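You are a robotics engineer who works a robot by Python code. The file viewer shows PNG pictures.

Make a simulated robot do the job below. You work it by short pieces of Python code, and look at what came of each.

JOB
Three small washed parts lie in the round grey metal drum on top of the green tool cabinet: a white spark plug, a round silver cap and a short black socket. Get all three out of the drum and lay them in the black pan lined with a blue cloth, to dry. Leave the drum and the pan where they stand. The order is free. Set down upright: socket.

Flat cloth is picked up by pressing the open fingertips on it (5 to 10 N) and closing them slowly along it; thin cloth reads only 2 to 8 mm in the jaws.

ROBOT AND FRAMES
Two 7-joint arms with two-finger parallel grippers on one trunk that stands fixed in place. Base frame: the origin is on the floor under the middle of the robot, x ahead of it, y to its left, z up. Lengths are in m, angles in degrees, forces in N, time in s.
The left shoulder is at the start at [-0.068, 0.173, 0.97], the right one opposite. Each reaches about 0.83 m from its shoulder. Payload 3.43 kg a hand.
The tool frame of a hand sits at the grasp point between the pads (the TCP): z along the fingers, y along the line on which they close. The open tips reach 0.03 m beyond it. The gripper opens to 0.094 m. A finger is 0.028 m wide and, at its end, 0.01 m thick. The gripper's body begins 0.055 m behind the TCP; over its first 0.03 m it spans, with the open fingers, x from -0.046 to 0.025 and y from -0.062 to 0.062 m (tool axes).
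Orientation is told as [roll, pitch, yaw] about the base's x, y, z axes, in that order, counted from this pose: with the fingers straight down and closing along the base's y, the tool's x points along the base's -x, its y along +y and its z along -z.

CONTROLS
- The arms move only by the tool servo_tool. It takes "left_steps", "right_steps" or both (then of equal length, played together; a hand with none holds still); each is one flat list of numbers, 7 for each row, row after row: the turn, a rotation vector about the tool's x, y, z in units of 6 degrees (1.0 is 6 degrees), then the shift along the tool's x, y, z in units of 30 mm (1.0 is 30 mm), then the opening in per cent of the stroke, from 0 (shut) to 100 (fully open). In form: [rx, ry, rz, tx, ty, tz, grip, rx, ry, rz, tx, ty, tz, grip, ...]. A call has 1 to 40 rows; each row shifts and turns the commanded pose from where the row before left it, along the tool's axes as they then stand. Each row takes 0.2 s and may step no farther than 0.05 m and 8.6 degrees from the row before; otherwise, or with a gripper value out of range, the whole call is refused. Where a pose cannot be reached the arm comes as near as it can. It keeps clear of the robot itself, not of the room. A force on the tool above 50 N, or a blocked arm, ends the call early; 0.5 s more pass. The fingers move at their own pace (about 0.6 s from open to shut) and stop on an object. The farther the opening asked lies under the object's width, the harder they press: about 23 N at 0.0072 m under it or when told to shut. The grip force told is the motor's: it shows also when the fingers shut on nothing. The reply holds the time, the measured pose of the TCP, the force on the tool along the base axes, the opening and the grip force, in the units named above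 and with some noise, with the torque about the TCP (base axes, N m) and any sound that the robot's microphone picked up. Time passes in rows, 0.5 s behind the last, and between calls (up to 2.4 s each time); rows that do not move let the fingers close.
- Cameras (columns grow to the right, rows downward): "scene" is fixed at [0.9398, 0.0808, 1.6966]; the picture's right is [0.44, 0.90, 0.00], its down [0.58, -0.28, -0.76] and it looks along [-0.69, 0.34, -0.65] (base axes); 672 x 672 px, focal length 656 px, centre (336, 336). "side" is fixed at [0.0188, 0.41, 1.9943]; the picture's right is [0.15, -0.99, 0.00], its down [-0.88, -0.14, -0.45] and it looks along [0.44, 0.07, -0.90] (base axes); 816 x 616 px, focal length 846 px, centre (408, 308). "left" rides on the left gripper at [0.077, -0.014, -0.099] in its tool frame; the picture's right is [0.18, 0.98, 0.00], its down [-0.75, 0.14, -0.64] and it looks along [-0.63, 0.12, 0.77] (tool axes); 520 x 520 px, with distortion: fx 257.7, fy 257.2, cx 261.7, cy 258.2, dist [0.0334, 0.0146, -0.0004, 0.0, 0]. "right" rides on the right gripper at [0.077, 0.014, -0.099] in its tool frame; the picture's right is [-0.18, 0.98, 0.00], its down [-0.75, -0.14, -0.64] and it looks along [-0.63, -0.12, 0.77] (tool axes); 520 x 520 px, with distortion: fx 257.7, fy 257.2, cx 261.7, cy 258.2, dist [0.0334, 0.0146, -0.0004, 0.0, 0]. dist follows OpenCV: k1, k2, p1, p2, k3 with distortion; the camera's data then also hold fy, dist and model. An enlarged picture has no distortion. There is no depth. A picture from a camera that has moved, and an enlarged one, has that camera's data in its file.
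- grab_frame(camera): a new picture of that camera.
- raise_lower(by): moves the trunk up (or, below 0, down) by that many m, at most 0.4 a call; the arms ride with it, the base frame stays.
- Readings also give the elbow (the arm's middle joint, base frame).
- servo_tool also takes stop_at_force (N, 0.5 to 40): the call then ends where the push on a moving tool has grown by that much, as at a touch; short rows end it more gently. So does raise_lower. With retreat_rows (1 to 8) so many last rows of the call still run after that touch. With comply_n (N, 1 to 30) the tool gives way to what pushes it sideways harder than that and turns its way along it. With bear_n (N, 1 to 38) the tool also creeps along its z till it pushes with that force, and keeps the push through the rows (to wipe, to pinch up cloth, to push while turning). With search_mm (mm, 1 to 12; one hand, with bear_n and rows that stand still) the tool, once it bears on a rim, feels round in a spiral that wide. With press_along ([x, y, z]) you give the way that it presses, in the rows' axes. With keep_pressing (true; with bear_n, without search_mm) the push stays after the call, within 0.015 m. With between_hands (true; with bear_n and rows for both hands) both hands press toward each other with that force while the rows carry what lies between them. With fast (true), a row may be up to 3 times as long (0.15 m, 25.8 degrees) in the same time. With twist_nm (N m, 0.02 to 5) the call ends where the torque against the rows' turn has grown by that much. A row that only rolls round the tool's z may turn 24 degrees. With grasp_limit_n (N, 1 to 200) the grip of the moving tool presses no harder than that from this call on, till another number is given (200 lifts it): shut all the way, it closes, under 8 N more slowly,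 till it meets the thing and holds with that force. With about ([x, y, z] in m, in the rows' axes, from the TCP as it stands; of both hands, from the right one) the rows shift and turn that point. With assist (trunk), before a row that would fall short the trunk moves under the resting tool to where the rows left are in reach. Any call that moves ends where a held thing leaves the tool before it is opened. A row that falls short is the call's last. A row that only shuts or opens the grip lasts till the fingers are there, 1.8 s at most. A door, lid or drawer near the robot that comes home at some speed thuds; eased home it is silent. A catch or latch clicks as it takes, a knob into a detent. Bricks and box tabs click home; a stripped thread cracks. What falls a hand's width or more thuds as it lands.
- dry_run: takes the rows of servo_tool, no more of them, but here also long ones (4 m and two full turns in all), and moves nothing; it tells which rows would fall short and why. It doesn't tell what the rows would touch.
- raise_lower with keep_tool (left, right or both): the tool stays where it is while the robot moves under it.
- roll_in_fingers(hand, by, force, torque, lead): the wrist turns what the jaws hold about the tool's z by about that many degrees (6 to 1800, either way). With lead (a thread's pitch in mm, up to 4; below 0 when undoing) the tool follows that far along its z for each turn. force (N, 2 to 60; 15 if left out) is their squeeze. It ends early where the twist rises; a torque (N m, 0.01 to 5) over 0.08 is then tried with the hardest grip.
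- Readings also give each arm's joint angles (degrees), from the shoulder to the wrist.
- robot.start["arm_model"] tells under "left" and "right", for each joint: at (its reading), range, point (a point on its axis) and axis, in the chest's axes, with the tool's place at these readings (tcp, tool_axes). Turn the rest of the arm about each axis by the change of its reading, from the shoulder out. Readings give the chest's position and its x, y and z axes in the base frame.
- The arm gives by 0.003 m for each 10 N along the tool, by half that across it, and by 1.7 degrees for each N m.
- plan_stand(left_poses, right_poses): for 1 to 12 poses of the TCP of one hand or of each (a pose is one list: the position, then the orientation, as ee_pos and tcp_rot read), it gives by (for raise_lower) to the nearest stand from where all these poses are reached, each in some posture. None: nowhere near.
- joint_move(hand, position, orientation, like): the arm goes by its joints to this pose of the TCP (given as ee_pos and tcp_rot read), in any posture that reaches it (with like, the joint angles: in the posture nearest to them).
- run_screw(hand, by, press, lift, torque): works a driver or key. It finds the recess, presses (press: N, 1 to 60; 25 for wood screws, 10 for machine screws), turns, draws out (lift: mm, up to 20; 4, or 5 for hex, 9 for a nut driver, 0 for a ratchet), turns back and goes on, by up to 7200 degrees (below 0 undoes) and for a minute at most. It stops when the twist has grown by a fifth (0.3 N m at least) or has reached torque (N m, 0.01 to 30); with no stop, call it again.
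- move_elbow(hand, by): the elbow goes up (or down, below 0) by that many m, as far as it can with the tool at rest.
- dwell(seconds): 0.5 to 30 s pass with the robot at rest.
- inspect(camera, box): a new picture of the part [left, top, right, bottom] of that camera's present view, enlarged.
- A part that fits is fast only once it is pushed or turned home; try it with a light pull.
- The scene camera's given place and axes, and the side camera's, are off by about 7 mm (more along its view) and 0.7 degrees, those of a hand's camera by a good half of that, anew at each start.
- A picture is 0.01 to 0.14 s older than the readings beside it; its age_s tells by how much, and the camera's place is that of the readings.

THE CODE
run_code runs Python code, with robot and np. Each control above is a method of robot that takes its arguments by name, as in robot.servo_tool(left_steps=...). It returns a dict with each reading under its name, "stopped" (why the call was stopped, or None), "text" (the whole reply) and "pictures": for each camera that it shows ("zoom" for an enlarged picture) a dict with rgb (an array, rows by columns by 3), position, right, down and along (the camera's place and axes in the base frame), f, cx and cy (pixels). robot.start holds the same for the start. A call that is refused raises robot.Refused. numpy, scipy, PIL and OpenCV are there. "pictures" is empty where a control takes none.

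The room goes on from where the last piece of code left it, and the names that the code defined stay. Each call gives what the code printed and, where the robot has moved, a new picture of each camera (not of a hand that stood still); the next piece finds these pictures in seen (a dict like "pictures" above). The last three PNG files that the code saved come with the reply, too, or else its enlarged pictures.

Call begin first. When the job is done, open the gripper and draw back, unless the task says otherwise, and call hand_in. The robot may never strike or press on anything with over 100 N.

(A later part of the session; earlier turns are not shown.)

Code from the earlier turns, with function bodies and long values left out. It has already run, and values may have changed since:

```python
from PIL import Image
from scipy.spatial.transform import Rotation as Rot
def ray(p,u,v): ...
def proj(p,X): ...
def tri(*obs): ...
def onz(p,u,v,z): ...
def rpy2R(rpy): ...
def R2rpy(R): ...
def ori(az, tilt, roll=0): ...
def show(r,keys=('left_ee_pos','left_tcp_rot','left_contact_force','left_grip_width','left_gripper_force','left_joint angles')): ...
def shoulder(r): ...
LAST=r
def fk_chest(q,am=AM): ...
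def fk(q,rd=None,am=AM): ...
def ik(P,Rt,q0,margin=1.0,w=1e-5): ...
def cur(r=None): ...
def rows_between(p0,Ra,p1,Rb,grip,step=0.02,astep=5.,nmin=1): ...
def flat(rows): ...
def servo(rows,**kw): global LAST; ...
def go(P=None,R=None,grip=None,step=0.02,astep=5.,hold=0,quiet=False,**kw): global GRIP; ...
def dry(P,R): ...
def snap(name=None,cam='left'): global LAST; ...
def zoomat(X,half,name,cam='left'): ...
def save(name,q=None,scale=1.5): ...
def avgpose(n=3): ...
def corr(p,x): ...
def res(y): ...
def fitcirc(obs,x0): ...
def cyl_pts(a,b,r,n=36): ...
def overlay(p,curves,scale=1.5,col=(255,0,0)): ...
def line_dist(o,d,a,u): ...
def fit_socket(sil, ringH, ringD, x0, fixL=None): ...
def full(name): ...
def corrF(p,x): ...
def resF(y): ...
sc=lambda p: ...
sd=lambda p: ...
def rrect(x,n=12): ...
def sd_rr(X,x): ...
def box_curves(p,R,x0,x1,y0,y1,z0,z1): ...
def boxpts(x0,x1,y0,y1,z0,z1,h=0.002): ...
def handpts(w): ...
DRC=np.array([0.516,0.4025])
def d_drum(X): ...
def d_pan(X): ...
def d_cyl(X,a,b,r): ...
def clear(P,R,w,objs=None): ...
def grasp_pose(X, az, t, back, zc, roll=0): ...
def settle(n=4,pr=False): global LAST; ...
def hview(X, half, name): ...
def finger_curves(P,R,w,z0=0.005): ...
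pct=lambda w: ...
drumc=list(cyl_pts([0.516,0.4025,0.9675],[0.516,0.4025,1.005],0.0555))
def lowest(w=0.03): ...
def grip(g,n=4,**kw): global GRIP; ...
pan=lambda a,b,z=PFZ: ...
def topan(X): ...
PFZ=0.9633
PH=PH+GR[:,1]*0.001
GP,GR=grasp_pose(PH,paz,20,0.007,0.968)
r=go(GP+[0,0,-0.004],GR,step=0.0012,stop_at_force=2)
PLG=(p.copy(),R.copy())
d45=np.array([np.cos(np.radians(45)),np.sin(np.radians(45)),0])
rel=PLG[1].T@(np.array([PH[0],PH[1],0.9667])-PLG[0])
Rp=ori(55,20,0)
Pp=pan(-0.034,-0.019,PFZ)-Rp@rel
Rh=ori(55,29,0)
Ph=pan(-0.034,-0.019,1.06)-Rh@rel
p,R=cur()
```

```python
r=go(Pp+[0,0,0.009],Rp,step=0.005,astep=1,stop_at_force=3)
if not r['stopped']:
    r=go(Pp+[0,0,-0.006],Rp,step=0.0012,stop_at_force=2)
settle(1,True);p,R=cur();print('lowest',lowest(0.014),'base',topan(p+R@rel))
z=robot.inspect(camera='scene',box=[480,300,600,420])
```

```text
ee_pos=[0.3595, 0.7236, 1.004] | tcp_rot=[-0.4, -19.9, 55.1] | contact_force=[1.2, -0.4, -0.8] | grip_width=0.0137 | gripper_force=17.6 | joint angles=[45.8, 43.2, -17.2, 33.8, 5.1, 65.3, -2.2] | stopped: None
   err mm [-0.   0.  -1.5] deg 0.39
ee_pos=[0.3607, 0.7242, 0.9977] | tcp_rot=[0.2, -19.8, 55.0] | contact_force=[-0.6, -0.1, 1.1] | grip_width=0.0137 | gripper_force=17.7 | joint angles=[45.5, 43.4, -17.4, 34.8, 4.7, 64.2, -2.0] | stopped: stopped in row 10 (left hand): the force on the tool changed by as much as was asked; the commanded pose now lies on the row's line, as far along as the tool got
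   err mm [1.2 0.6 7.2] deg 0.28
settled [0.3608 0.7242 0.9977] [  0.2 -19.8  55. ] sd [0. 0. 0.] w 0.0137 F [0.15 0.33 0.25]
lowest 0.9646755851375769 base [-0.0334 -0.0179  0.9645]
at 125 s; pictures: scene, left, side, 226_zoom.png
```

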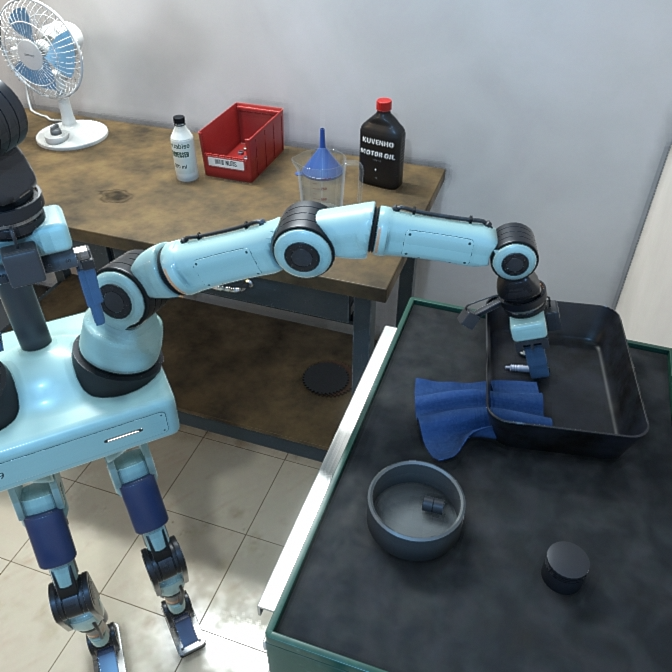

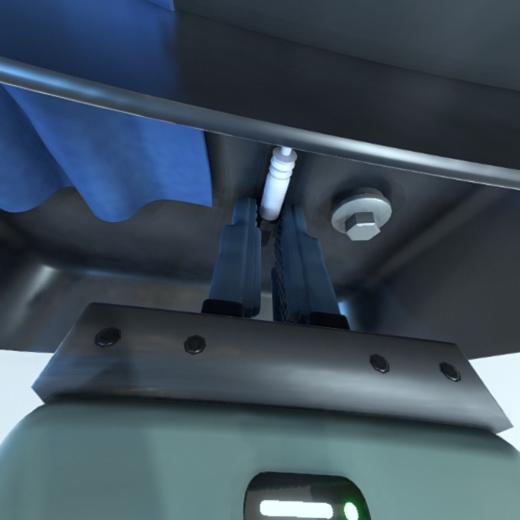

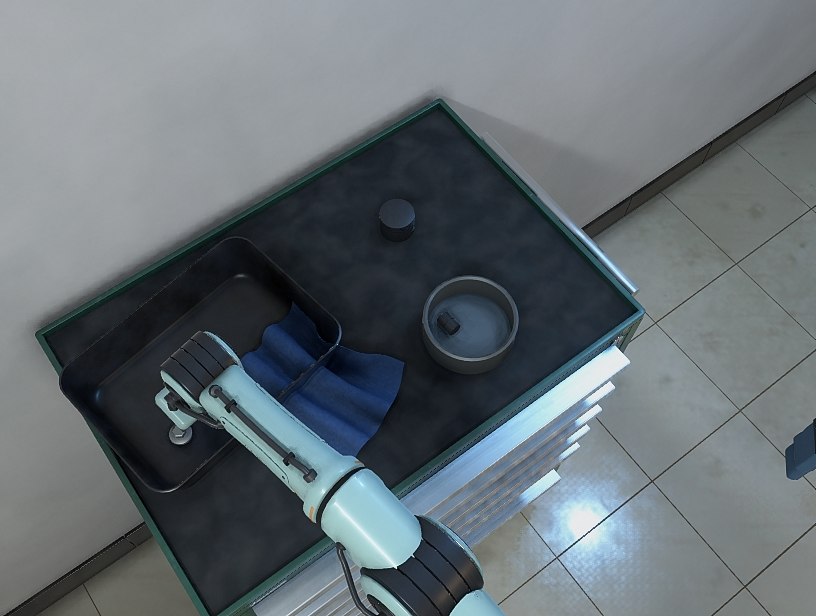

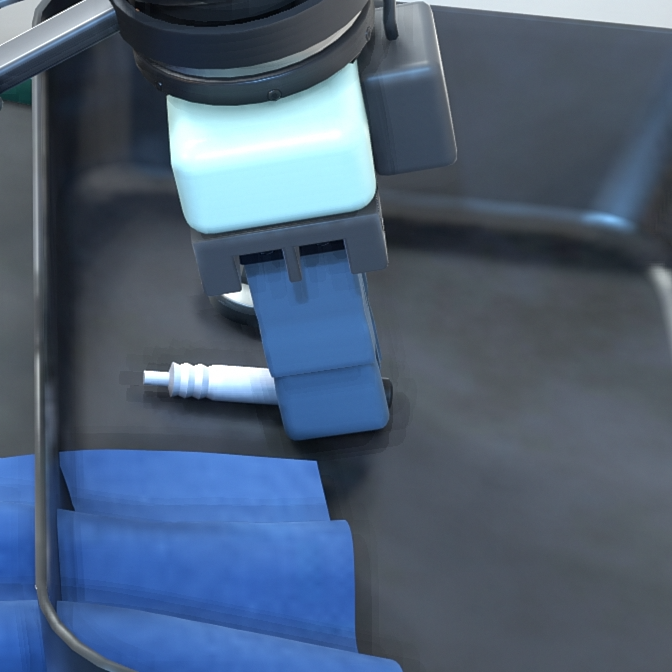

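```python
grip(pct(0.026),5)
p,R=cur()
go(p+[0,0,0.022],R,step=0.005,quiet=True)
go(Ph,Rh,step=0.012,quiet=True)
go([0.43,0.52,1.10],ori(45,22,0),step=0.025,grip=60,quiet=True)
SC=np.array([0.515,0.431,0.9768])
go([0.525,0.43,1.06],ori(30,12,0),step=0.02,hold=2);settle(1)
E1=hview(SC,42,'E1')
go([0.51,0.41,1.06],ori(30,10,75),step=0.02,astep=8,hold=2);settle(1)
E2=hview(SC,42,'E2')
go([0.51,0.42,1.06],ori(30,12,-100),step=0.02,astep=8,hold=2);settle(1)
E3=hview(SC,42,'E3')
```

```text
ee_pos=[0.3607, 0.7242, 0.9977] | tcp_rot=[0.2, -19.8, 55.0] | contact_force=[-0.9, 0.9, -0.7] | grip_width=0.0256 | gripper_force=0.0 | joint angles=[45.5, 43.4, -17.4, 34.8, 4.7, 64.2, -2.0] | stopped: None
ee_pos=[0.525, 0.4288, 1.061] | tcp_rot=[-0.1, -12.1, 30.2] | contact_force=[0.1, 0.0, 0.3] | grip_width=0.0568 | gripper_force=0.0 | joint angles=[9.8, 36.6, -13.2, 49.0, -11.6, 72.7, 10.2] | stopped: None
   err mm [ 0.  -1.2  1. ] deg 0.23
ee_pos=[0.51, 0.4106, 1.0616] | tcp_rot=[9.5, -2.5, -45.3] | contact_force=[0.6, 0.0, 0.2] | grip_width=0.0568 | gripper_force=0.1 | joint angles=[14.1, 32.7, -1.0, 55.7, -20.6, 73.2, -59.2] | stopped: None
   err mm [0.  0.6 1.6] deg 0.2
ee_pos=[0.509, 0.4211, 1.0593] | tcp_rot=[-11.8, 1.9, 129.9] | contact_force=[0.4, 0.6, 0.6] | grip_width=0.0568 | gripper_force=0.0 | joint angles=[-1.7, 34.4, -33.0, 57.9, 0.2, 68.1, 105.1] | stopped: None
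   err mm [-1.   1.1 -0.7] deg 0.2
at 143 s; pictures: scene, left, side, 235_zoom.png, 239_zoom.png, 243_zoom.png
```

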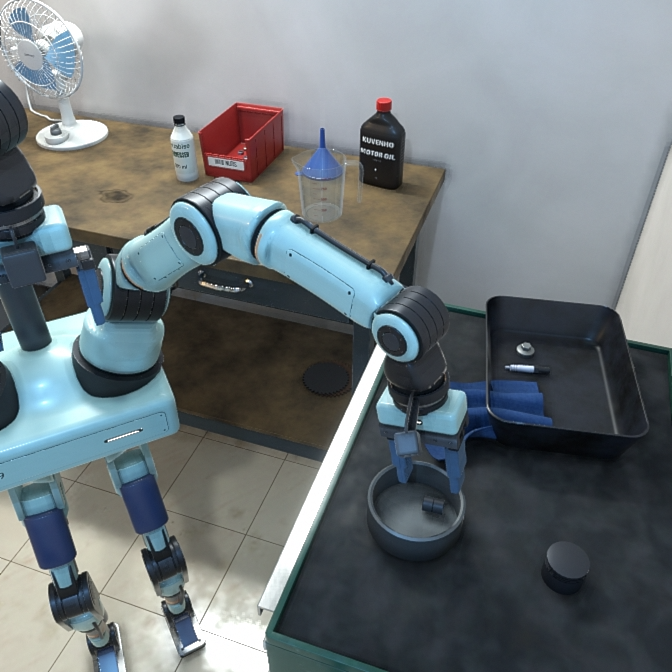

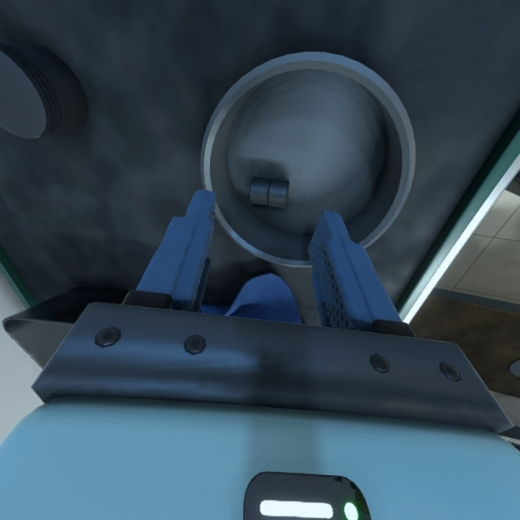

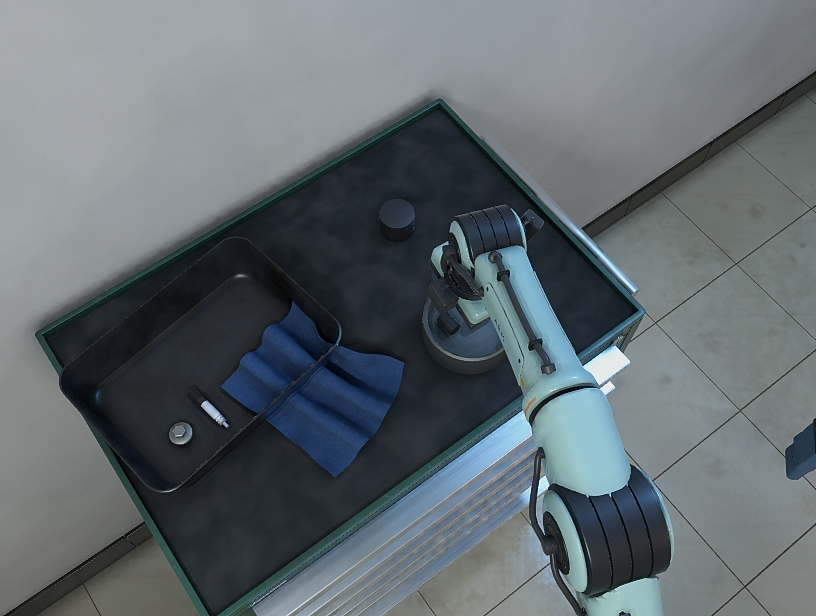

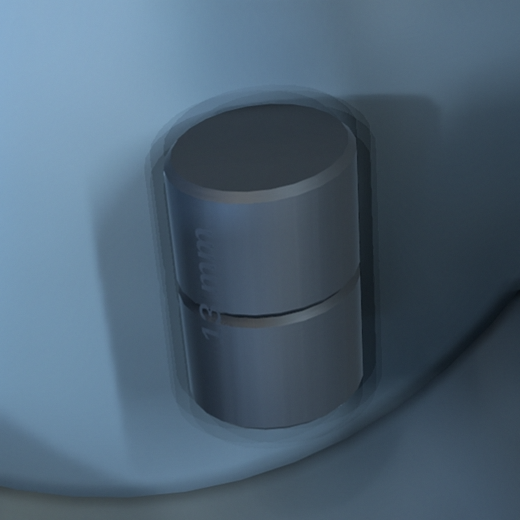

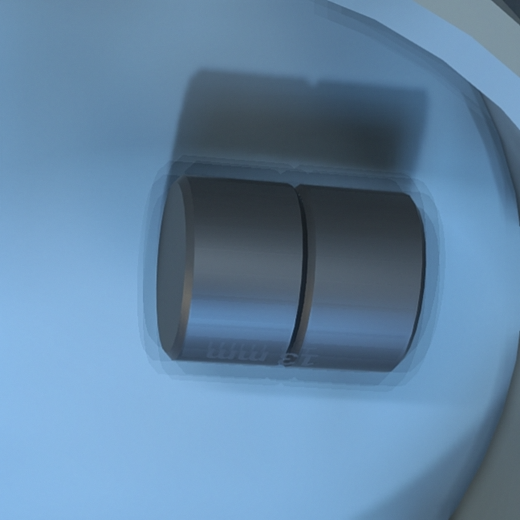

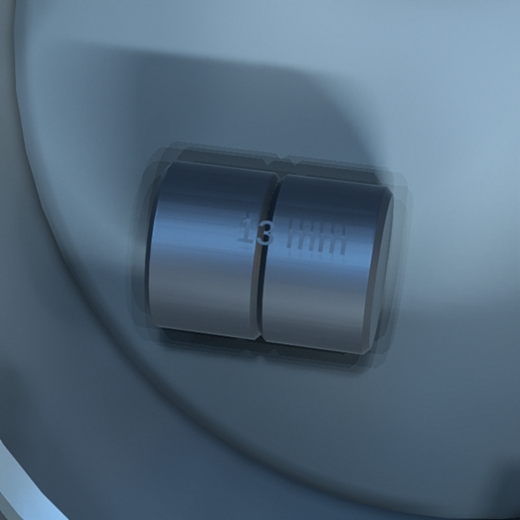

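```python
sil=[(E1,[(167,190),(187,390),(357,150),(363,370)]),(E2,[(200,178),(395,191),(190,361),(380,371)]),(E3,[(185,162),(375,185),(165,328),(355,353)])]
rH=[(E1,[(275,429),(220,420),(335,410)]),(E2,[(425,250),(415,330)]),(E3,[(146,260),(155,195)])]
rD=[(E1,[(260,104),(260,194),(200,120),(330,120)]),(E2,[(157,280),(187,260)]),(E3,[(383,250)])]
SK,e=fit_socket(sil,rH,rD,[0.515,0.431,0.977,np.radians(44),0.0096,0.026]);print(SK,np.degrees(SK[3]),e)
su=np.array([np.cos(SK[3]),np.sin(SK[3]),0]);SC=np.array([SK[0],SK[1],0.9767]);saz=np.degrees(SK[3])
curves=list(cyl_pts(SK[:3]-su*SK[5]/2,SK[:3]+su*SK[5]/2,SK[4]))+drumc
Image.fromarray(np.hstack([overlay(p,curves,1.0) for p in(E1,E2,E3)])).save('m.png')
OBJ={'socket':lambda X:d_cyl(X,SC-su*0.013,SC+su*0.013,0.0096)}
q0=[15,40,-10,45,-10,75,20]
for sh in (0.010,0.013,0.016):
    R=ori(saz,0,0);P=SC-su*sh;P[2]=0.968+0.03
    print('first',sh,clear(P,R,0.026)[:50],clear(P,R,0.026)[-20:],np.round(ik(P,R,q0)[0]))
dirv=lambda a:np.array([np.cos(np.radians(a)),np.sin(np.radians(a)),0])
C3=np.array([DRC[0],DRC[1],0.9767])
for az2 in (-40,-20,0,23,60,80):
    for off in (0.008,0.013):
        S2=C3+dirv(az2)*off;P=S2+dirv(az2)*0.014;P[2]=0.999;R=ori(az2+180,0,0)
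        q,e1,e2=ik(P,R,[15,40,-10,45,-10,75,az2+160 if az2<20 else az2-200])
        G,Rg=grasp_pose(S2,az2,45,0.010,0.968);qg,e3,e4=ik(G,Rg,[15,30,-5,90,-20,20,20])
        c=eval(clear(G,Rg,0.028,{}))
        print(az2,off,'lay',np.round(q),round(e1,4),'| slant',np.round(qg),round(e3,4),c['fing']['drum'],c['body']['drum'],c['cam'])
```

```text
[0.516  0.4301 0.9795 0.8361 0.0097 0.0263] 47.905544488290396 0.0005711628607431849
first 0.01 {'fing': {'drum': (3.5), 'pan': (110.3), 'zmin': ( )}, 'socket': (3.4)} [ 14.  44. -11.  44.  -9.  81.  26.]
first 0.013 {'fing': {'drum': (4.8), 'pan': (111.8), 'zmin': ( )}, 'socket': (3.4)} [ 14.  43. -11.  46. -10.  80.  27.]
first 0.016 {'fing': {'drum': (5.5), 'pan': (113.4), 'zmin': ( )}, 'socket': (3.4)} [ 13.  43. -11.  48. -10.  79.  27.]
-40 0.008 lay [ 11.  49. -10.  38. -11.  84. 122.] 0.0 | slant [ 62.  38.  49.  75.  -1.  49. -75.] 0.0 4.0 15.9 {'drum': 56.9, 'pan': 66.0, 'zmin': 0.985}
-40 0.013 lay [ 11.  50. -10.  36. -10.  85. 123.] 0.0 | slant [ 62.  38.  48.  74.  -1.  49. -74.] 0.0 7.0 14.5 {'drum': 51.9, 'pan': 66.4, 'zmin': 0.985}
-20 0.008 lay [ 12.  51. -10.  33. -10.  87. 141.] 0.0 | slant [ 69.  32.  55.  91. -12.  27. -49.] 0.0 4.0 15.9 {'drum': 56.9, 'pan': 118.5, 'zmin': 0.985}
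-20 0.013 lay [ 12.  53. -10.  28. -10.  89. 141.] 0.0 | slant [ 67.  32.  53.  90. -12.  28. -49.] 0.0 7.0 14.5 {'drum': 51.9, 'pan': 118.1, 'zmin': 0.985}
0 0.008 lay [ 13.  53. -10.  28. -10.  89. 160.] 0.0 | slant [ 52.  21.  33. 101. -22.  10. -16.] 0.0 4.0 15.9 {'drum': 56.9, 'pan': 165.0, 'zmin': 0.985}
0 0.013 lay [ 14.  58.  -9.  18. -10.  94. 159.] 0.0 | slant [ 50.  21.  31. 100. -22.  10. -15.] 0.0 7.0 14.5 {'drum': 51.9, 'pan': 163.4, 'zmin': 0.985}
23 0.008 lay [  23.   56.   29.   25.  -43.   94. -171.] 0.0 | slant [-18.  24. -45. 106. -21.   1.  21.] 0.0 4.0 15.9 {'drum': 56.9, 'pan': 208.9, 'zmin': 0.985}
23 0.013 lay [  25.   62.   64.   18.  -77.  101. -171.] 0.001 | slant [-17.  24. -43. 104. -22.   1.  21.] 0.0 7.0 14.5 {'drum': 51.9, 'pan': 206.1, 'zmin': 0.985}
60 0.008 lay [  15.   51.  -10.   31.  -10.   88. -142.] 0.0 | slant [-38.  48. -70.  95. -19.  22.  67.] 0.0 4.0 15.9 {'drum': 56.9, 'pan': 262.6, 'zmin': 0.985}
60 0.013 lay [  16.   54.   -9.   25.  -10.   90. -142.] 0.0 | slant [-37.  48. -69.  94. -20.  22.  67.] 0.0 7.0 14.5 {'drum': 51.9, 'pan': 258.2, 'zmin': 0.985}
80 0.008 lay [  15.   48.  -10.   36.  -10.   85. -122.] 0.0 | slant [-28.  47. -53.  80. -36.  47.  94.] 0.0 4.0 15.9 {'drum': 56.9, 'pan': 280.6, 'zmin': 0.985}
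80 0.013 lay [  16.   50.  -10.   34.  -10.   86. -122.] 0.0 | slant [-27.  47. -53.  80. -36.  47.  93.] 0.0 7.0 14.5 {'drum': 51.9, 'pan': 275.8, 'zmin': 0.985}
at 143 s; pictures: m.png
```

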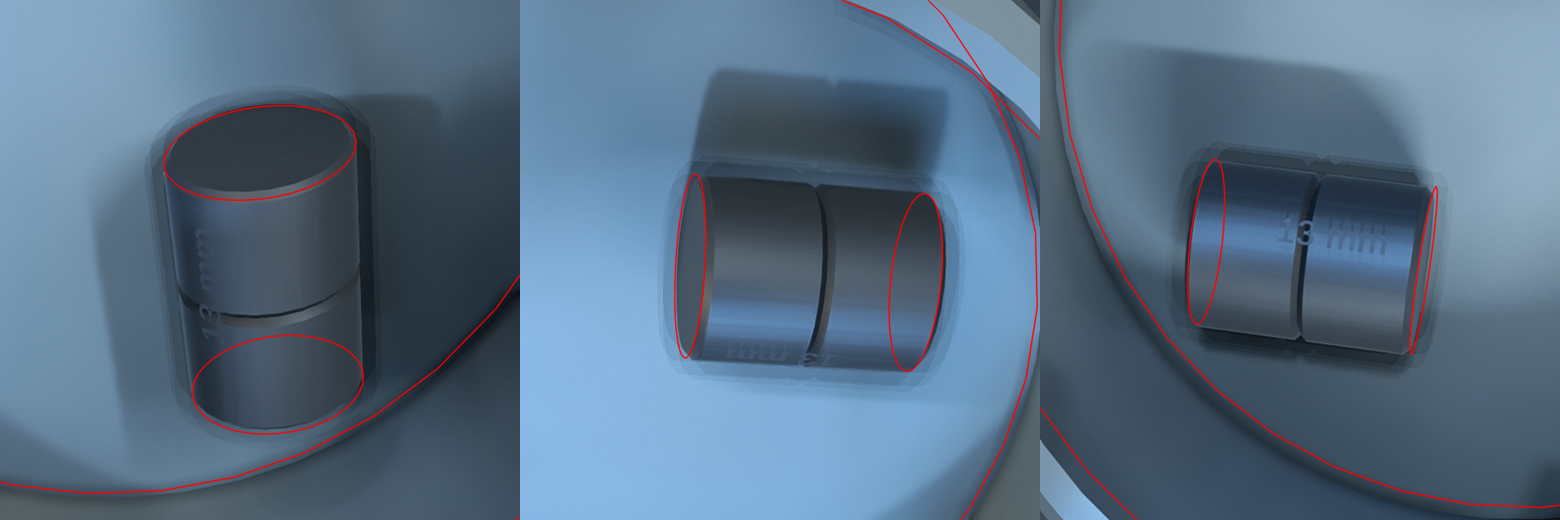

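```python
SC=np.array([0.5158,0.4305,0.9767]);saz=47.5;su=dirv(saz)
GR=ori(saz,0,0);GP=SC-su*0.012;GP[2]=0.968+0.03
print(clear(GP,GR,0.027))
go(GP+[0,0,0.052]-su*0.005,ori(saz,4,0),grip=pct(0.027),astep=7,quiet=True)
print(dry(GP+[0,0,0.02],GR))
r=go(GP+[0,0,0.024],GR,step=0.004,stop_at_force=2.5);settle(1,True)
q=hview(SC,65,'g')
sockc=lambda S,u:list(cyl_pts(S-u*0.0135,S+u*0.0135,0.0096))
Image.fromarray(overlay(q,sockc(SC,su)+drumc+finger_curves(GP,GR,0.027,0.0299),1.6)).save('m.png')
```

```text
{'fing': {'drum': (3.4), 'pan': (110.3), 'zmin': (0.968)}, 'body': {'drum': (47.0), 'pan': (71.7), 'zmin': (1.053)}, 'cam': {'drum': (77.0), 'pan': (188.0), 'zmin': (1.083)}, 'socket': (3.9)}
every row is in reach
ee_pos=[0.5074, 0.4222, 1.0208] | tcp_rot=[0.1, -0.4, 47.4] | contact_force=[-0.6, 0.2, -0.2] | grip_width=0.0267 | gripper_force=0.1 | joint angles=[11.6, 43.9, -16.1, 41.6, -6.1, 84.0, 24.4] | stopped: None
   err mm [-0.3  0.5 -1.2] deg 0.42
settled [0.5073 0.4221 1.0209] [ 0.2 -0.4 47.4] sd [0. 0. 0.] w 0.0267 F [-0.03 -0.18  0.21]
at 149 s; pictures: scene, left, side, m.png
```

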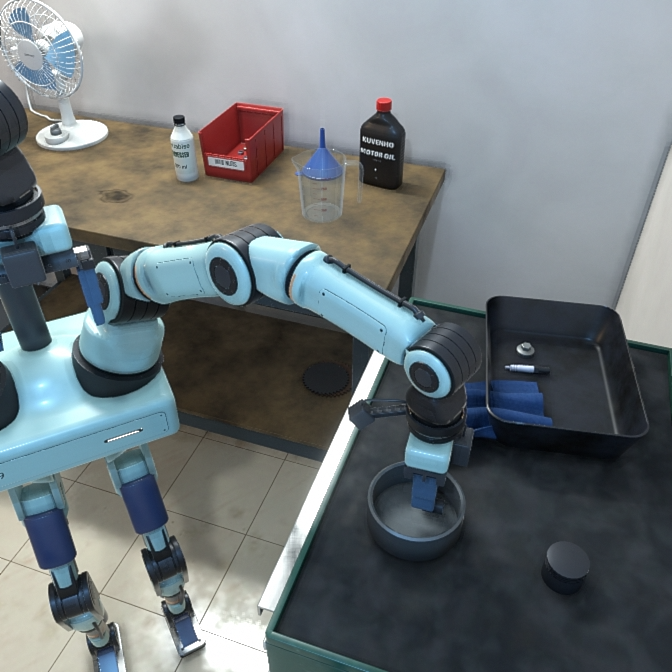

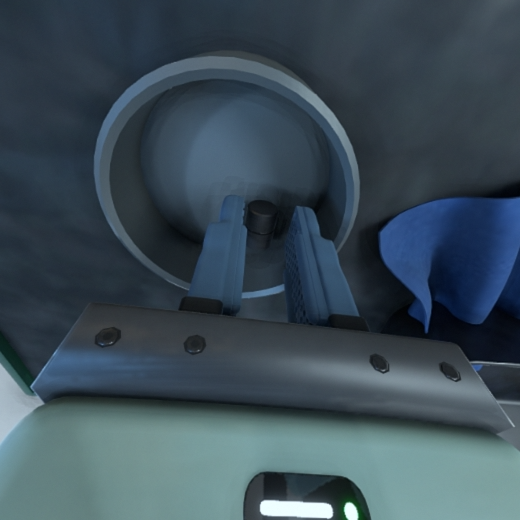

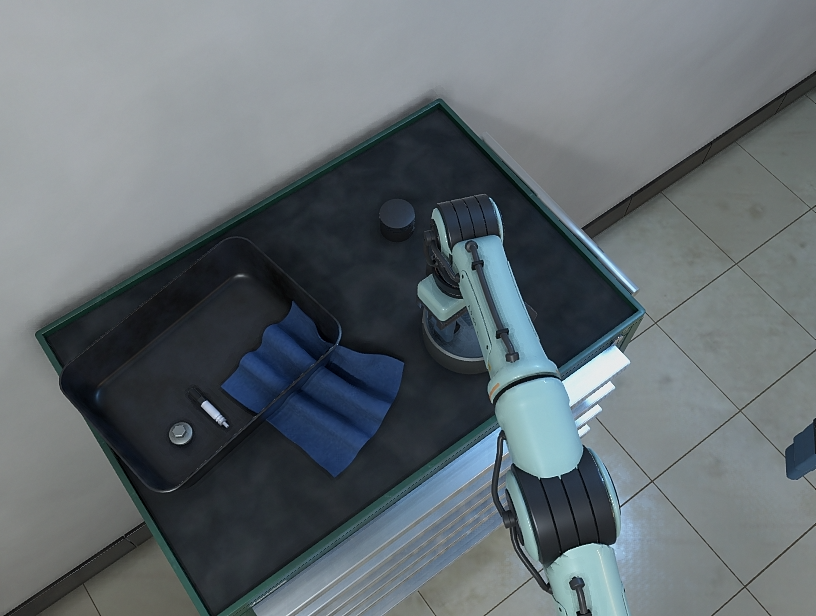

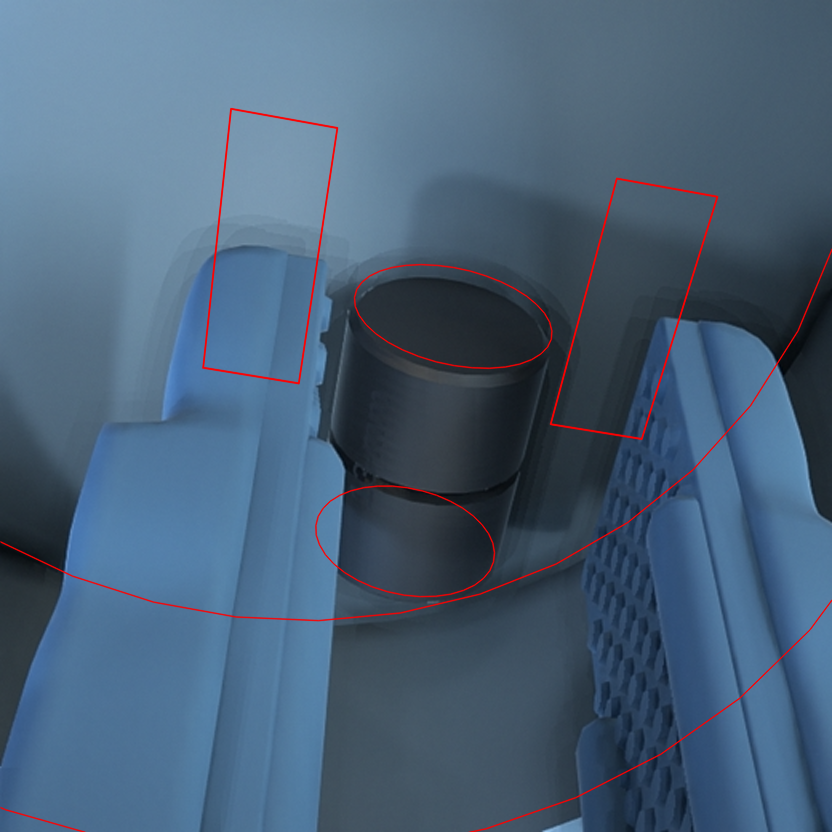

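```python
saz=49.5;su=dirv(saz);GR=ori(saz,0,0);SC=np.array([0.5158,0.4309,0.9767]);GP=SC-su*0.012;GP[2]=0.998
r=go(GP+[0,0,0.005],GR,step=0.003,stop_at_force=2.5)
if not r['stopped']: r=go(GP+[0,0,-0.004],GR,step=0.0012,stop_at_force=2)
settle(1,True);print('lowest',lowest(0.027))
if lowest(0.027)<0.970:
    p,R=cur();go(p+[0,0,0.001],R,quiet=True)
    grip(0,6,grasp_limit_n=15)
    p,R=cur();SG=(p.copy(),R.copy())
    go(p+[0,0,0.008],R,step=0.003,hold=2)
    q=hview(SC+[0,0,0.008],65,'g')
```

```text
ee_pos=[0.5088, 0.4227, 1.0033] | tcp_rot=[0.2, 0.1, 49.4] | contact_force=[-0.1, 0.1, 0.2] | grip_width=0.0267 | gripper_force=0.0 | joint angles=[11.9, 44.3, -16.4, 44.0, -5.6, 81.5, 26.3] | stopped: None
   err mm [0.8 0.9 0.3] deg 0.25
ee_pos=[0.5076, 0.4221, 0.996] | tcp_rot=[-0.2, -0.1, 49.4] | contact_force=[1.2, 0.3, 1.2] | grip_width=0.0267 | gripper_force=0.0 | joint angles=[11.9, 43.8, -16.3, 46.4, -5.5, 79.2, 26.5] | stopped: stopped in row 8 (left hand): the force on the tool changed by as much as was asked; the commanded pose now lies on the row's line, as far along as the tool got
   err mm [-0.4  0.3  2. ] deg 0.25
settled [0.5076 0.4221 0.996 ] [-0.3 -0.1 49.4] sd [0. 0. 0.] w 0.0268 F [0.36 0.79 0.33]
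lowest 0.9658529773647997
ee_pos=[0.5072, 0.4206, 0.9974] | tcp_rot=[-0.3, -0.1, 49.4] | contact_force=[0.3, 0.2, -0.7] | grip_width=0.0187 | gripper_force=13.2 | joint angles=[11.9, 43.7, -16.2, 46.3, -5.5, 79.4, 26.5] | stopped: None
ee_pos=[0.5071, 0.4224, 1.0052] | tcp_rot=[-0.3, -0.1, 49.4] | contact_force=[-0.3, -0.1, 0.3] | grip_width=0.0187 | gripper_force=13.8 | joint angles=[11.8, 43.6, -16.2, 45.1, -5.5, 80.7, 26.4] | stopped: None
   err mm [-0.1  1.8 -0.2] deg 0.0
at 157 s; pictures: scene, left, side, 259_zoom.png
```

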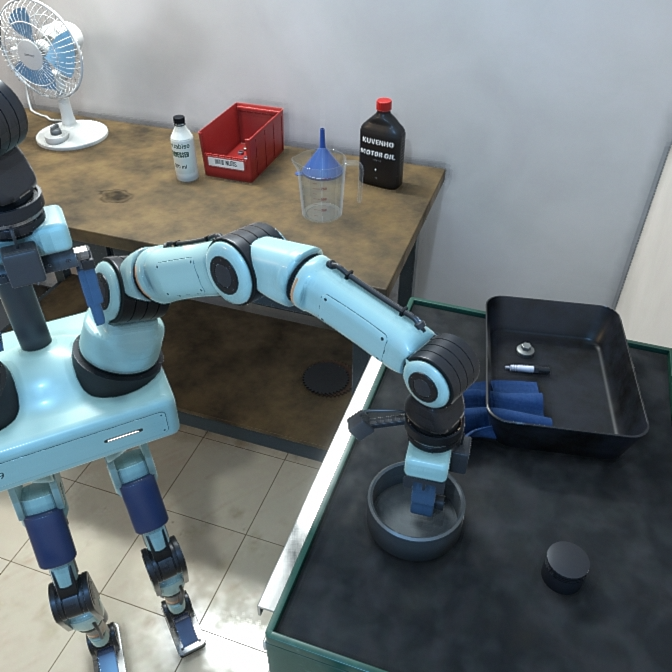

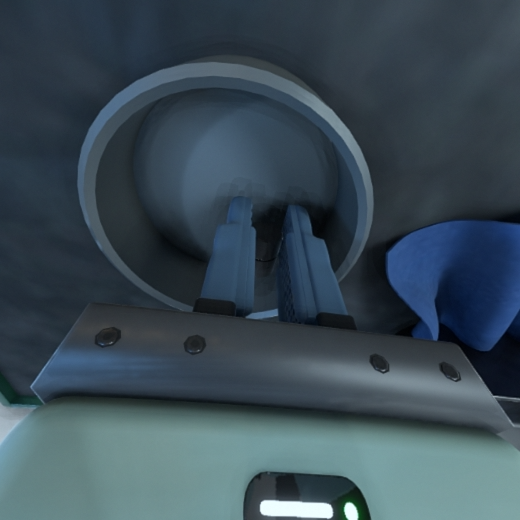

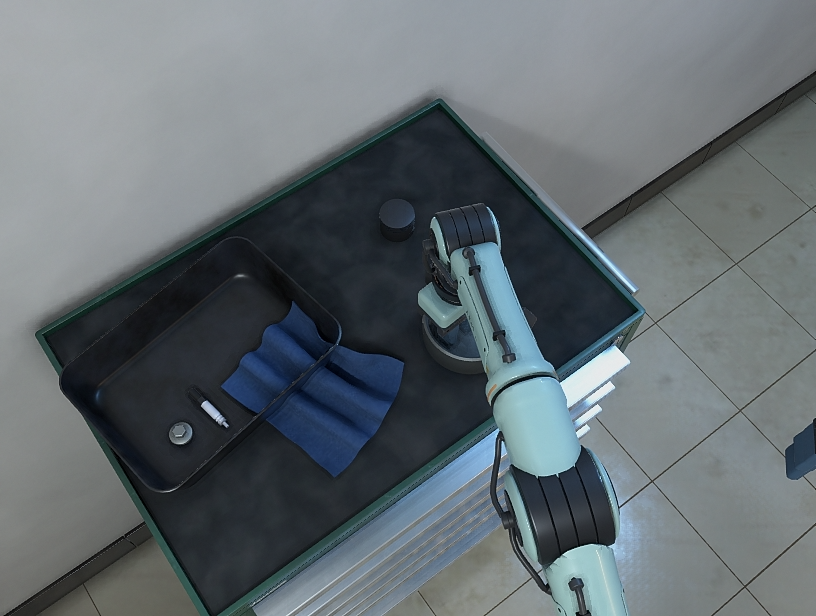

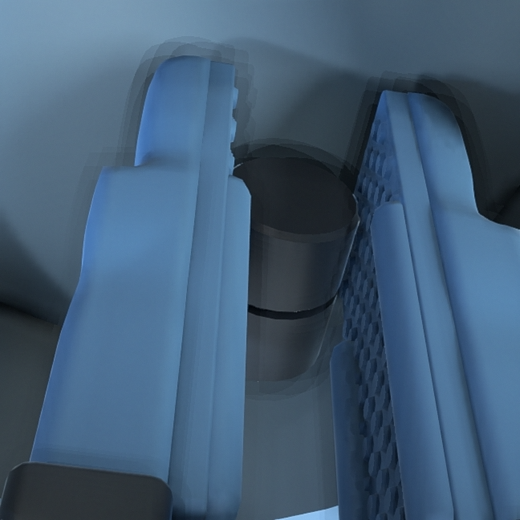

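```python
az2=-25
rel=SG[1].T@(SC-SG[0]);print(rel)
p,R=cur()
go([0.513,0.403,1.006],R,step=0.005,stop_at_force=3)
R2=ori(az2+180,0,0)
S2=C3+dirv(az2)*0.012;P2=S2-R2@rel;print(P2,clear(P2,R2,0.03,{}))
print(dry([0.515,0.402,1.006],R2))
go([0.515,0.402,1.006],R2,astep=5)
print(dry(P2,R2))
r=go(P2+[0,0,0.005],R2,step=0.004,stop_at_force=3)
r=go(P2+[0,0,-0.005],R2,step=0.001,stop_at_force=1.8)
settle(1,True);print(lowest(0.019))
```

```text
[-0.0134  0.0003  0.0207]
ee_pos=[0.5126, 0.4027, 1.0048] | tcp_rot=[-0.3, 0.0, 49.4] | contact_force=[-0.4, -0.1, 0.1] | grip_width=0.0187 | gripper_force=13.3 | joint angles=[9.6, 43.5, -16.3, 46.4, -5.9, 80.2, 28.6] | stopped: None
   err mm [-0.4 -0.3 -1.2] deg 0.1
[0.5391 0.392  0.9974] {'fing': {'drum': (5.9), 'pan': (151.9), 'zmin': (0.9674)}, 'body': {'drum': (46.4), 'pan': (111.1), 'zmin': (1.0524)}, 'cam': {'drum': (81.2), 'pan': (224.6), 'zmin': (1.0824)}}
every row is in reach
ee_pos=[0.5171, 0.4008, 1.0072] | tcp_rot=[0.1, 0.0, 155.2] | contact_force=[-1.0, 0.9, -0.7] | grip_width=0.0187 | gripper_force=13.5 | joint angles=[2.9, 46.9, -34.5, 44.0, 8.2, 81.9, 128.9] | stopped: None
   err mm [ 2.1 -1.2  1.2] deg 0.22
every row is in reach
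ee_pos=[0.5379, 0.3924, 1.0014] | tcp_rot=[0.1, 0.0, 155.2] | contact_force=[0.0, -0.1, -0.7] | grip_width=0.0187 | gripper_force=13.3 | joint angles=[5.7, 53.5, -33.4, 31.3, 9.7, 87.6, 131.0] | stopped: None
   err mm [-1.2  0.4 -1. ] deg 0.22
ee_pos=[0.5389, 0.3918, 0.9974] | tcp_rot=[-0.1, -0.1, 154.8] | contact_force=[-0.2, -0.5, -0.4] | grip_width=0.0187 | gripper_force=13.6 | joint angles=[5.9, 54.0, -33.2, 31.2, 9.7, 87.3, 130.5] | stopped: stopped in row 10 (left hand): the force on the tool changed by as much as was asked; the commanded pose now lies on the row's line, as far along as the tool got
   err mm [-0.2 -0.2  5. ] deg 0.25
settled [0.538  0.3916 0.9964] [ -0.1  -0.1 154.8] sd [0. 0. 0.] w 0.0187 F [0.11 0.22 0.28]
0.9663416229367121
at 169 s; pictures: scene, left, side
```

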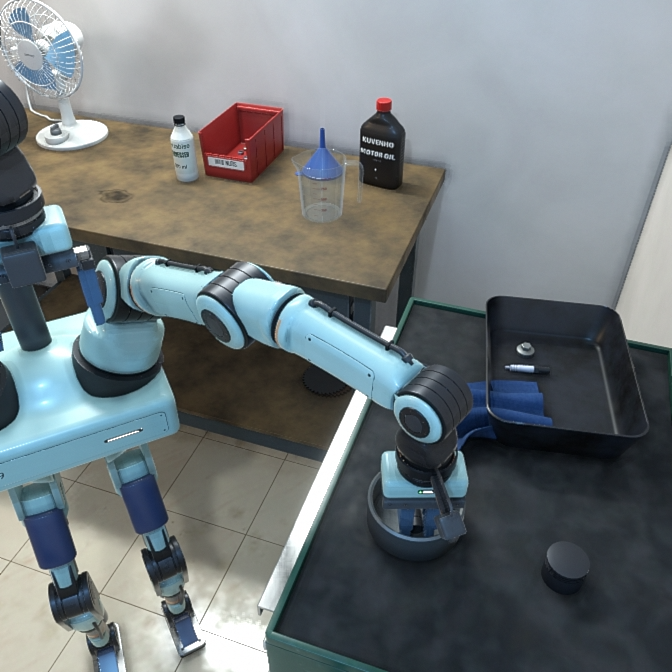

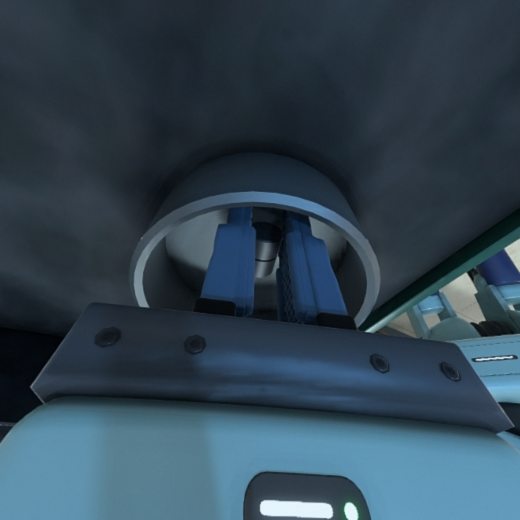

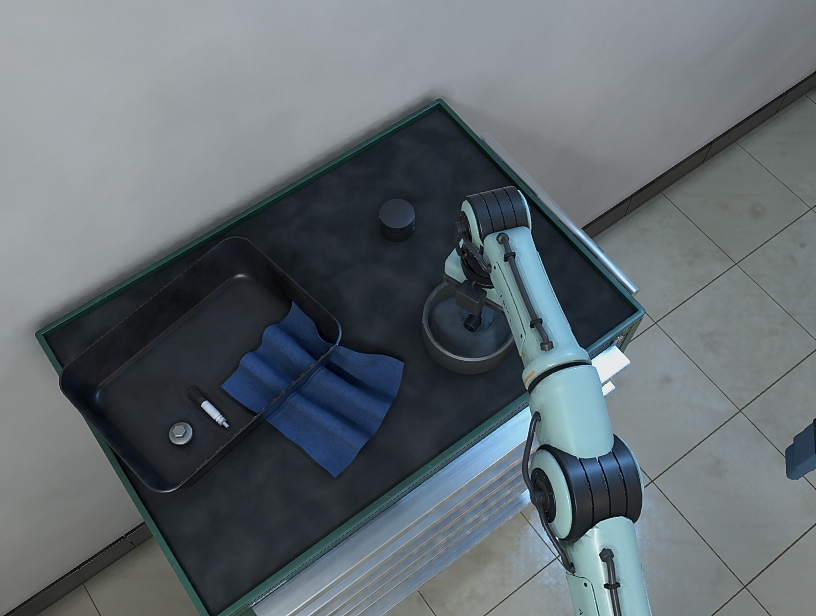

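```python
rows=[[0,0,0,0,0,0,pct(w)] for w in (0.016,0.0175,0.019,0.0205,0.022,0.022,0.022,0.022,0.024,0.026,0.028,0.028)]
GRIP=pct(0.028);show(servo(rows))
p,R=cur()
def lean(R,az,t): return Rot.from_rotvec(np.cross([0,0,-1.],dirv(az))*np.radians(t)).as_matrix()@R
R3=lean(R,-25+25,4)
go(p+[-0.002,0,0.024],R3,step=0.004,quiet=True)
R4=lean(R,10,14)
go([0.525,0.395,1.055],R4,step=0.008,quiet=True)
grip(60,3);settle(1)
E1=hview(S2,42,'E1')
go([0.515,0.41,1.055],ori(25,10,-40),step=0.02,astep=8,hold=2);settle(1)
E2=hview(S2,42,'E2')
go([0.53,0.395,1.058],ori(10,12,35),step=0.02,astep=8,hold=2);settle(1)
E3=hview(S2,42,'E3')
Image.fromarray(np.hstack([overlay(p,sockc(S2,dirv(az2)),1.0) for p in(E1,E2,E3)])).save('m.png')
```

```text
ee_pos=[0.538, 0.3914, 0.9965] | tcp_rot=[-0.1, -0.1, 154.8] | contact_force=[0.8, -0.8, -0.1] | grip_width=0.028 | gripper_force=0.1 | joint angles=[5.5, 53.6, -33.3, 32.3, 9.5, 86.7, 130.5] | stopped: None
ee_pos=[0.526, 0.3945, 1.0564] | tcp_rot=[-7.8, 11.2, 154.1] | contact_force=[-0.5, 0.6, 0.2] | grip_width=0.0567 | gripper_force=0.1 | joint angles=[-4.3, 35.1, -35.5, 59.3, 6.8, 65.7, 128.9] | stopped: None
ee_pos=[0.514, 0.41, 1.0527] | tcp_rot=[-6.6, -8.1, 65.3] | contact_force=[0.7, -0.8, -0.4] | grip_width=0.0567 | gripper_force=0.0 | joint angles=[4.7, 34.1, -19.9, 56.5, -7.4, 70.0, 44.6] | stopped: None
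   err mm [-1.   0.  -2.3] deg 0.5
ee_pos=[0.5311, 0.3965, 1.0594] | tcp_rot=[6.7, -9.8, -25.4] | contact_force=[0.1, 0.3, -0.4] | grip_width=0.0567 | gripper_force=0.0 | joint angles=[12.7, 34.6, -2.6, 53.5, -15.8, 71.4, -39.8] | stopped: None
   err mm [1.1 1.5 1.4] deg 0.29
at 185 s; pictures: scene, left, side, m.png
```

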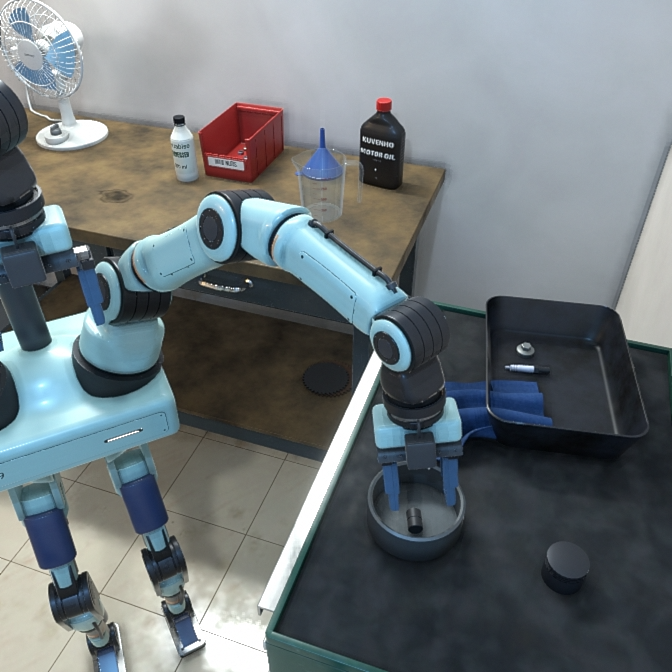

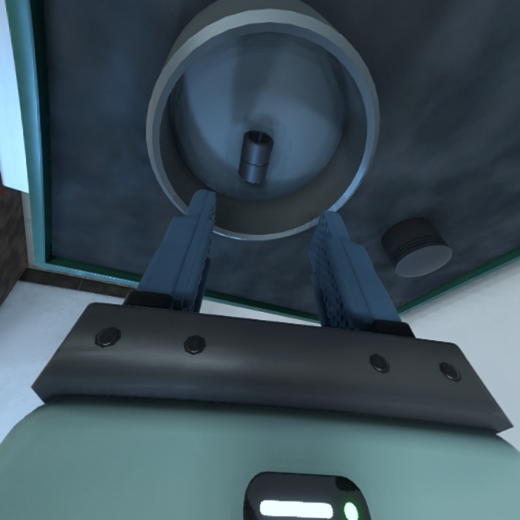

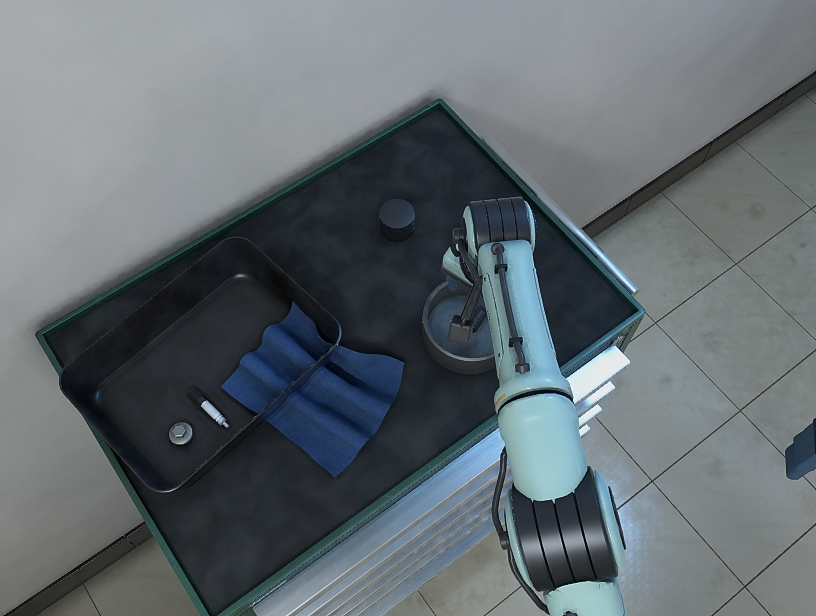

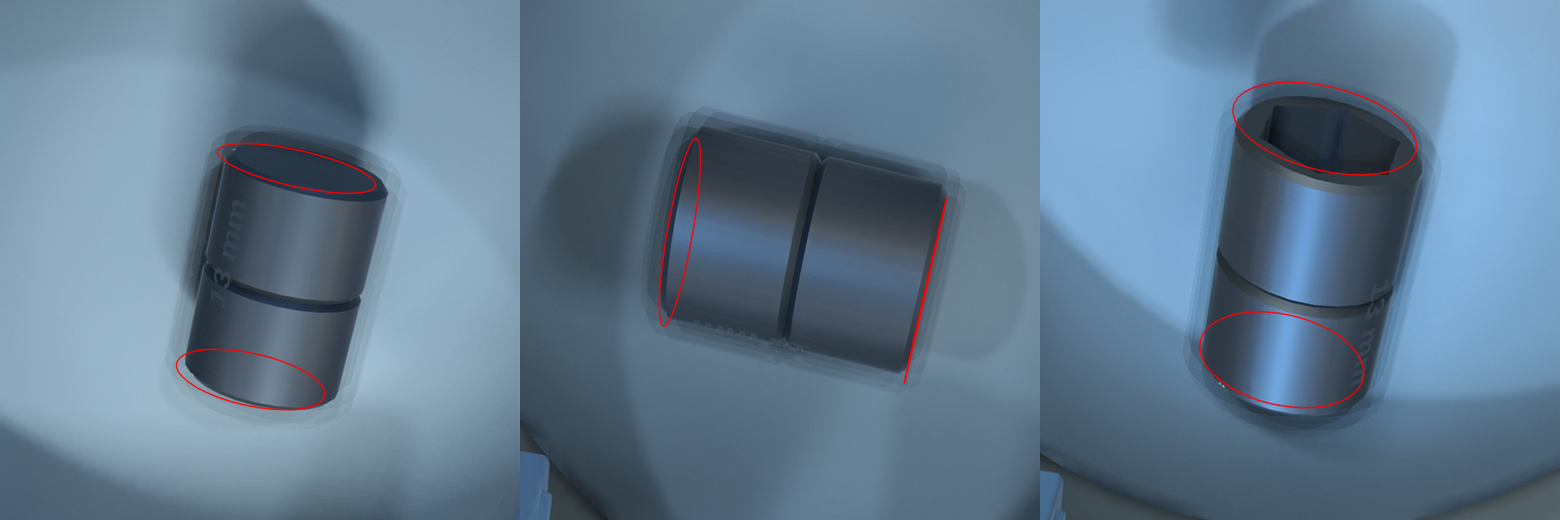

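```python
S2=S2+np.array([0.0004,0.0003,0])
OBJ={'socket':lambda X:d_cyl(X,S2-dirv(az2)*0.0135,S2+dirv(az2)*0.0135,0.0096)}
GP,GR=grasp_pose(S2,az2,45,0.0095,0.9675);print(GP,clear(GP,GR,0.029))
relS=GR.T@(S2+dirv(az2)*0.0135-GP);axS=GR.T@dirv(az2);print(relS,axS)
for a,b in((0.02,0.035),(0.0,0.04),(0.04,0.04)):
  for azp in (35,45,55,65,75):
    Rp=ori(azp,45,180);Pp=pan(a,b,PFZ)-Rp@relS
    c=eval(clear(Pp,Rp,0.03,{}))
    s1=ik(Pp,Rp,[20,30,-40,70,10,20,150]);s2=ik(Pp,Rp,[60,30,30,70,-10,20,-150])
    print(a,b,azp,np.round(Rp@axS,2),c['fing']['pan'],c['fing']['zmin'],c['body']['pan'],c['body']['zmin'],np.round(s1[0]),round(s1[1],4),np.round(s2[0]),round(s2[1],4))
print(dry(GP+[0,0,0.06],GR))
go(GP+[0,0,0.06],GR,grip=pct(0.029),step=0.01,astep=4,hold=2);print(LAST['left_elbow'])
print(dry(GP,GR))
```

```text
[0.5084 0.4065 0.9986] {'fing': {'drum': (6.1), 'pan': (104.8), 'zmin': (0.9675)}, 'body': {'drum': (14.0), 'pan': (60.2), 'zmin': (1.0198)}, 'cam': {'drum': (52.1), 'pan': (105.8), 'zmin': (0.9845)}, 'socket': (4.9)}
[-0.0088 -0.      0.0398] [-0.7071 -0.      0.7071]
0.02 0.035 35 [ 0.  0. -1.] 37.9 0.9665 3.4 1.004 [ 44.  36. -16.  59.  34.  28. 135.] 0.0 [  82.   48.   67.   59.  -65.   37. -171.] 0.0
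0.02 0.035 45 [ 0.  0. -1.] 41.8 0.9665 6.7 1.004 [ 36.  36. -25.  62.  28.  23. 152.] 0.0 [  59.   35.   18.   62.  -31.   23. -170.] 0.0
0.02 0.035 55 [ 0.  0. -1.] 45.5 0.9665 12.4 1.004 [ 25.  39. -40.  63.  24.  22. 171.] 0.0 [  48.   34.    4.   63.  -38.   24. -150.] 0.0
0.02 0.035 65 [ 0.  0. -1.] 41.4 0.9665 6.2 1.004 [ 12.  53. -75.  60.  54.  32. 171.] 0.0 [  41.   36.   -5.   60.  -44.   29. -132.] 0.0
0.02 0.035 75 [ 0.  0. -1.] 37.6 0.9665 3.2 1.004 [  10.   73. -109.   62.   90.   48.  171.] 0.0078 [  36.   40.   -8.   54.  -48.   38. -120.] 0.0
0.0 0.04 35 [ 0.  0. -1.] 32.9 0.9665 6.8 1.004 [ 47.  37. -15.  56.  36.  31. 133.] 0.0 [  85.   61.   92.   57.  -89.   50. -171.] 0.0003
0.0 0.04 45 [ 0.  0. -1.] 36.8 0.9665 10.2 1.004 [ 39.  36. -23.  60.  29.  25. 149.] 0.0 [  65.   36.   26.   60.  -34.   25. -171.] 0.0
0.0 0.04 55 [ 0.  0. -1.] 40.5 0.9665 15.9 1.004 [ 29.  39. -37.  61.  25.  23. 168.] 0.0 [  52.   35.    7.   61.  -35.   24. -154.] 0.0
0.0 0.04 65 [ 0.  0. -1.] 36.4 0.9665 9.8 1.004 [ 16.  51. -69.  59.  50.  31. 171.] 0.0 [  44.   36.   -3.   59.  -42.   29. -136.] 0.0
0.0 0.04 75 [ 0.  0. -1.] 32.6 0.9665 6.6 1.004 [  13.   72. -109.   60.   90.   49.  171.] 0.0066 [  39.   40.   -7.   53.  -46.   37. -123.] 0.0
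0.04 0.04 35 [ 0.  0. -1.] 32.9 0.9665 6.8 1.004 [ 41.  37. -17.  57.  32.  29. 139.] 0.0 [  77.   47.   61.   57.  -62.   36. -171.] 0.0
0.04 0.04 45 [ 0.  0. -1.] 36.8 0.9665 10.2 1.004 [ 33.  38. -28.  60.  26.  24. 156.] 0.0 [  56.   36.   16.   60.  -32.   25. -167.] 0.0
0.04 0.04 55 [ 0.  0. -1.] 40.5 0.9665 15.9 1.004 [ 22.  42. -45.  60.  28.  24. 171.] 0.0 [  46.   36.    3.   60.  -39.   26. -148.] 0.0
0.04 0.04 65 [ 0.  0. -1.] 36.4 0.9665 9.8 1.004 [ 11.  61. -87.  56.  67.  39. 171.] 0.0 [  39.   38.   -4.   56.  -45.   32. -132.] 0.0
0.04 0.04 75 [ 0.  0. -1.] 32.6 0.9665 4.4 1.004 [   9.   73. -109.   62.   90.   47.  171.] 0.0112 [  35.   43.   -8.   49.  -47.   40. -121.] 0.0
every row is in reach
ee_pos=[0.5084, 0.4071, 1.0584] | tcp_rot=[0.3, -44.8, -25.0] | contact_force=[0.5, 0.2, -0.1] | grip_width=0.0286 | gripper_force=0.2 | joint angles=[41.8, 20.8, 16.9, 82.8, 23.6, 41.4, -74.4] | stopped: None
   err mm [-0.   0.6 -0.2] deg 0.36
[0.1093, 0.3578, 1.2931]
every row is in reach
at 187 s; pictures: scene, left, side
```

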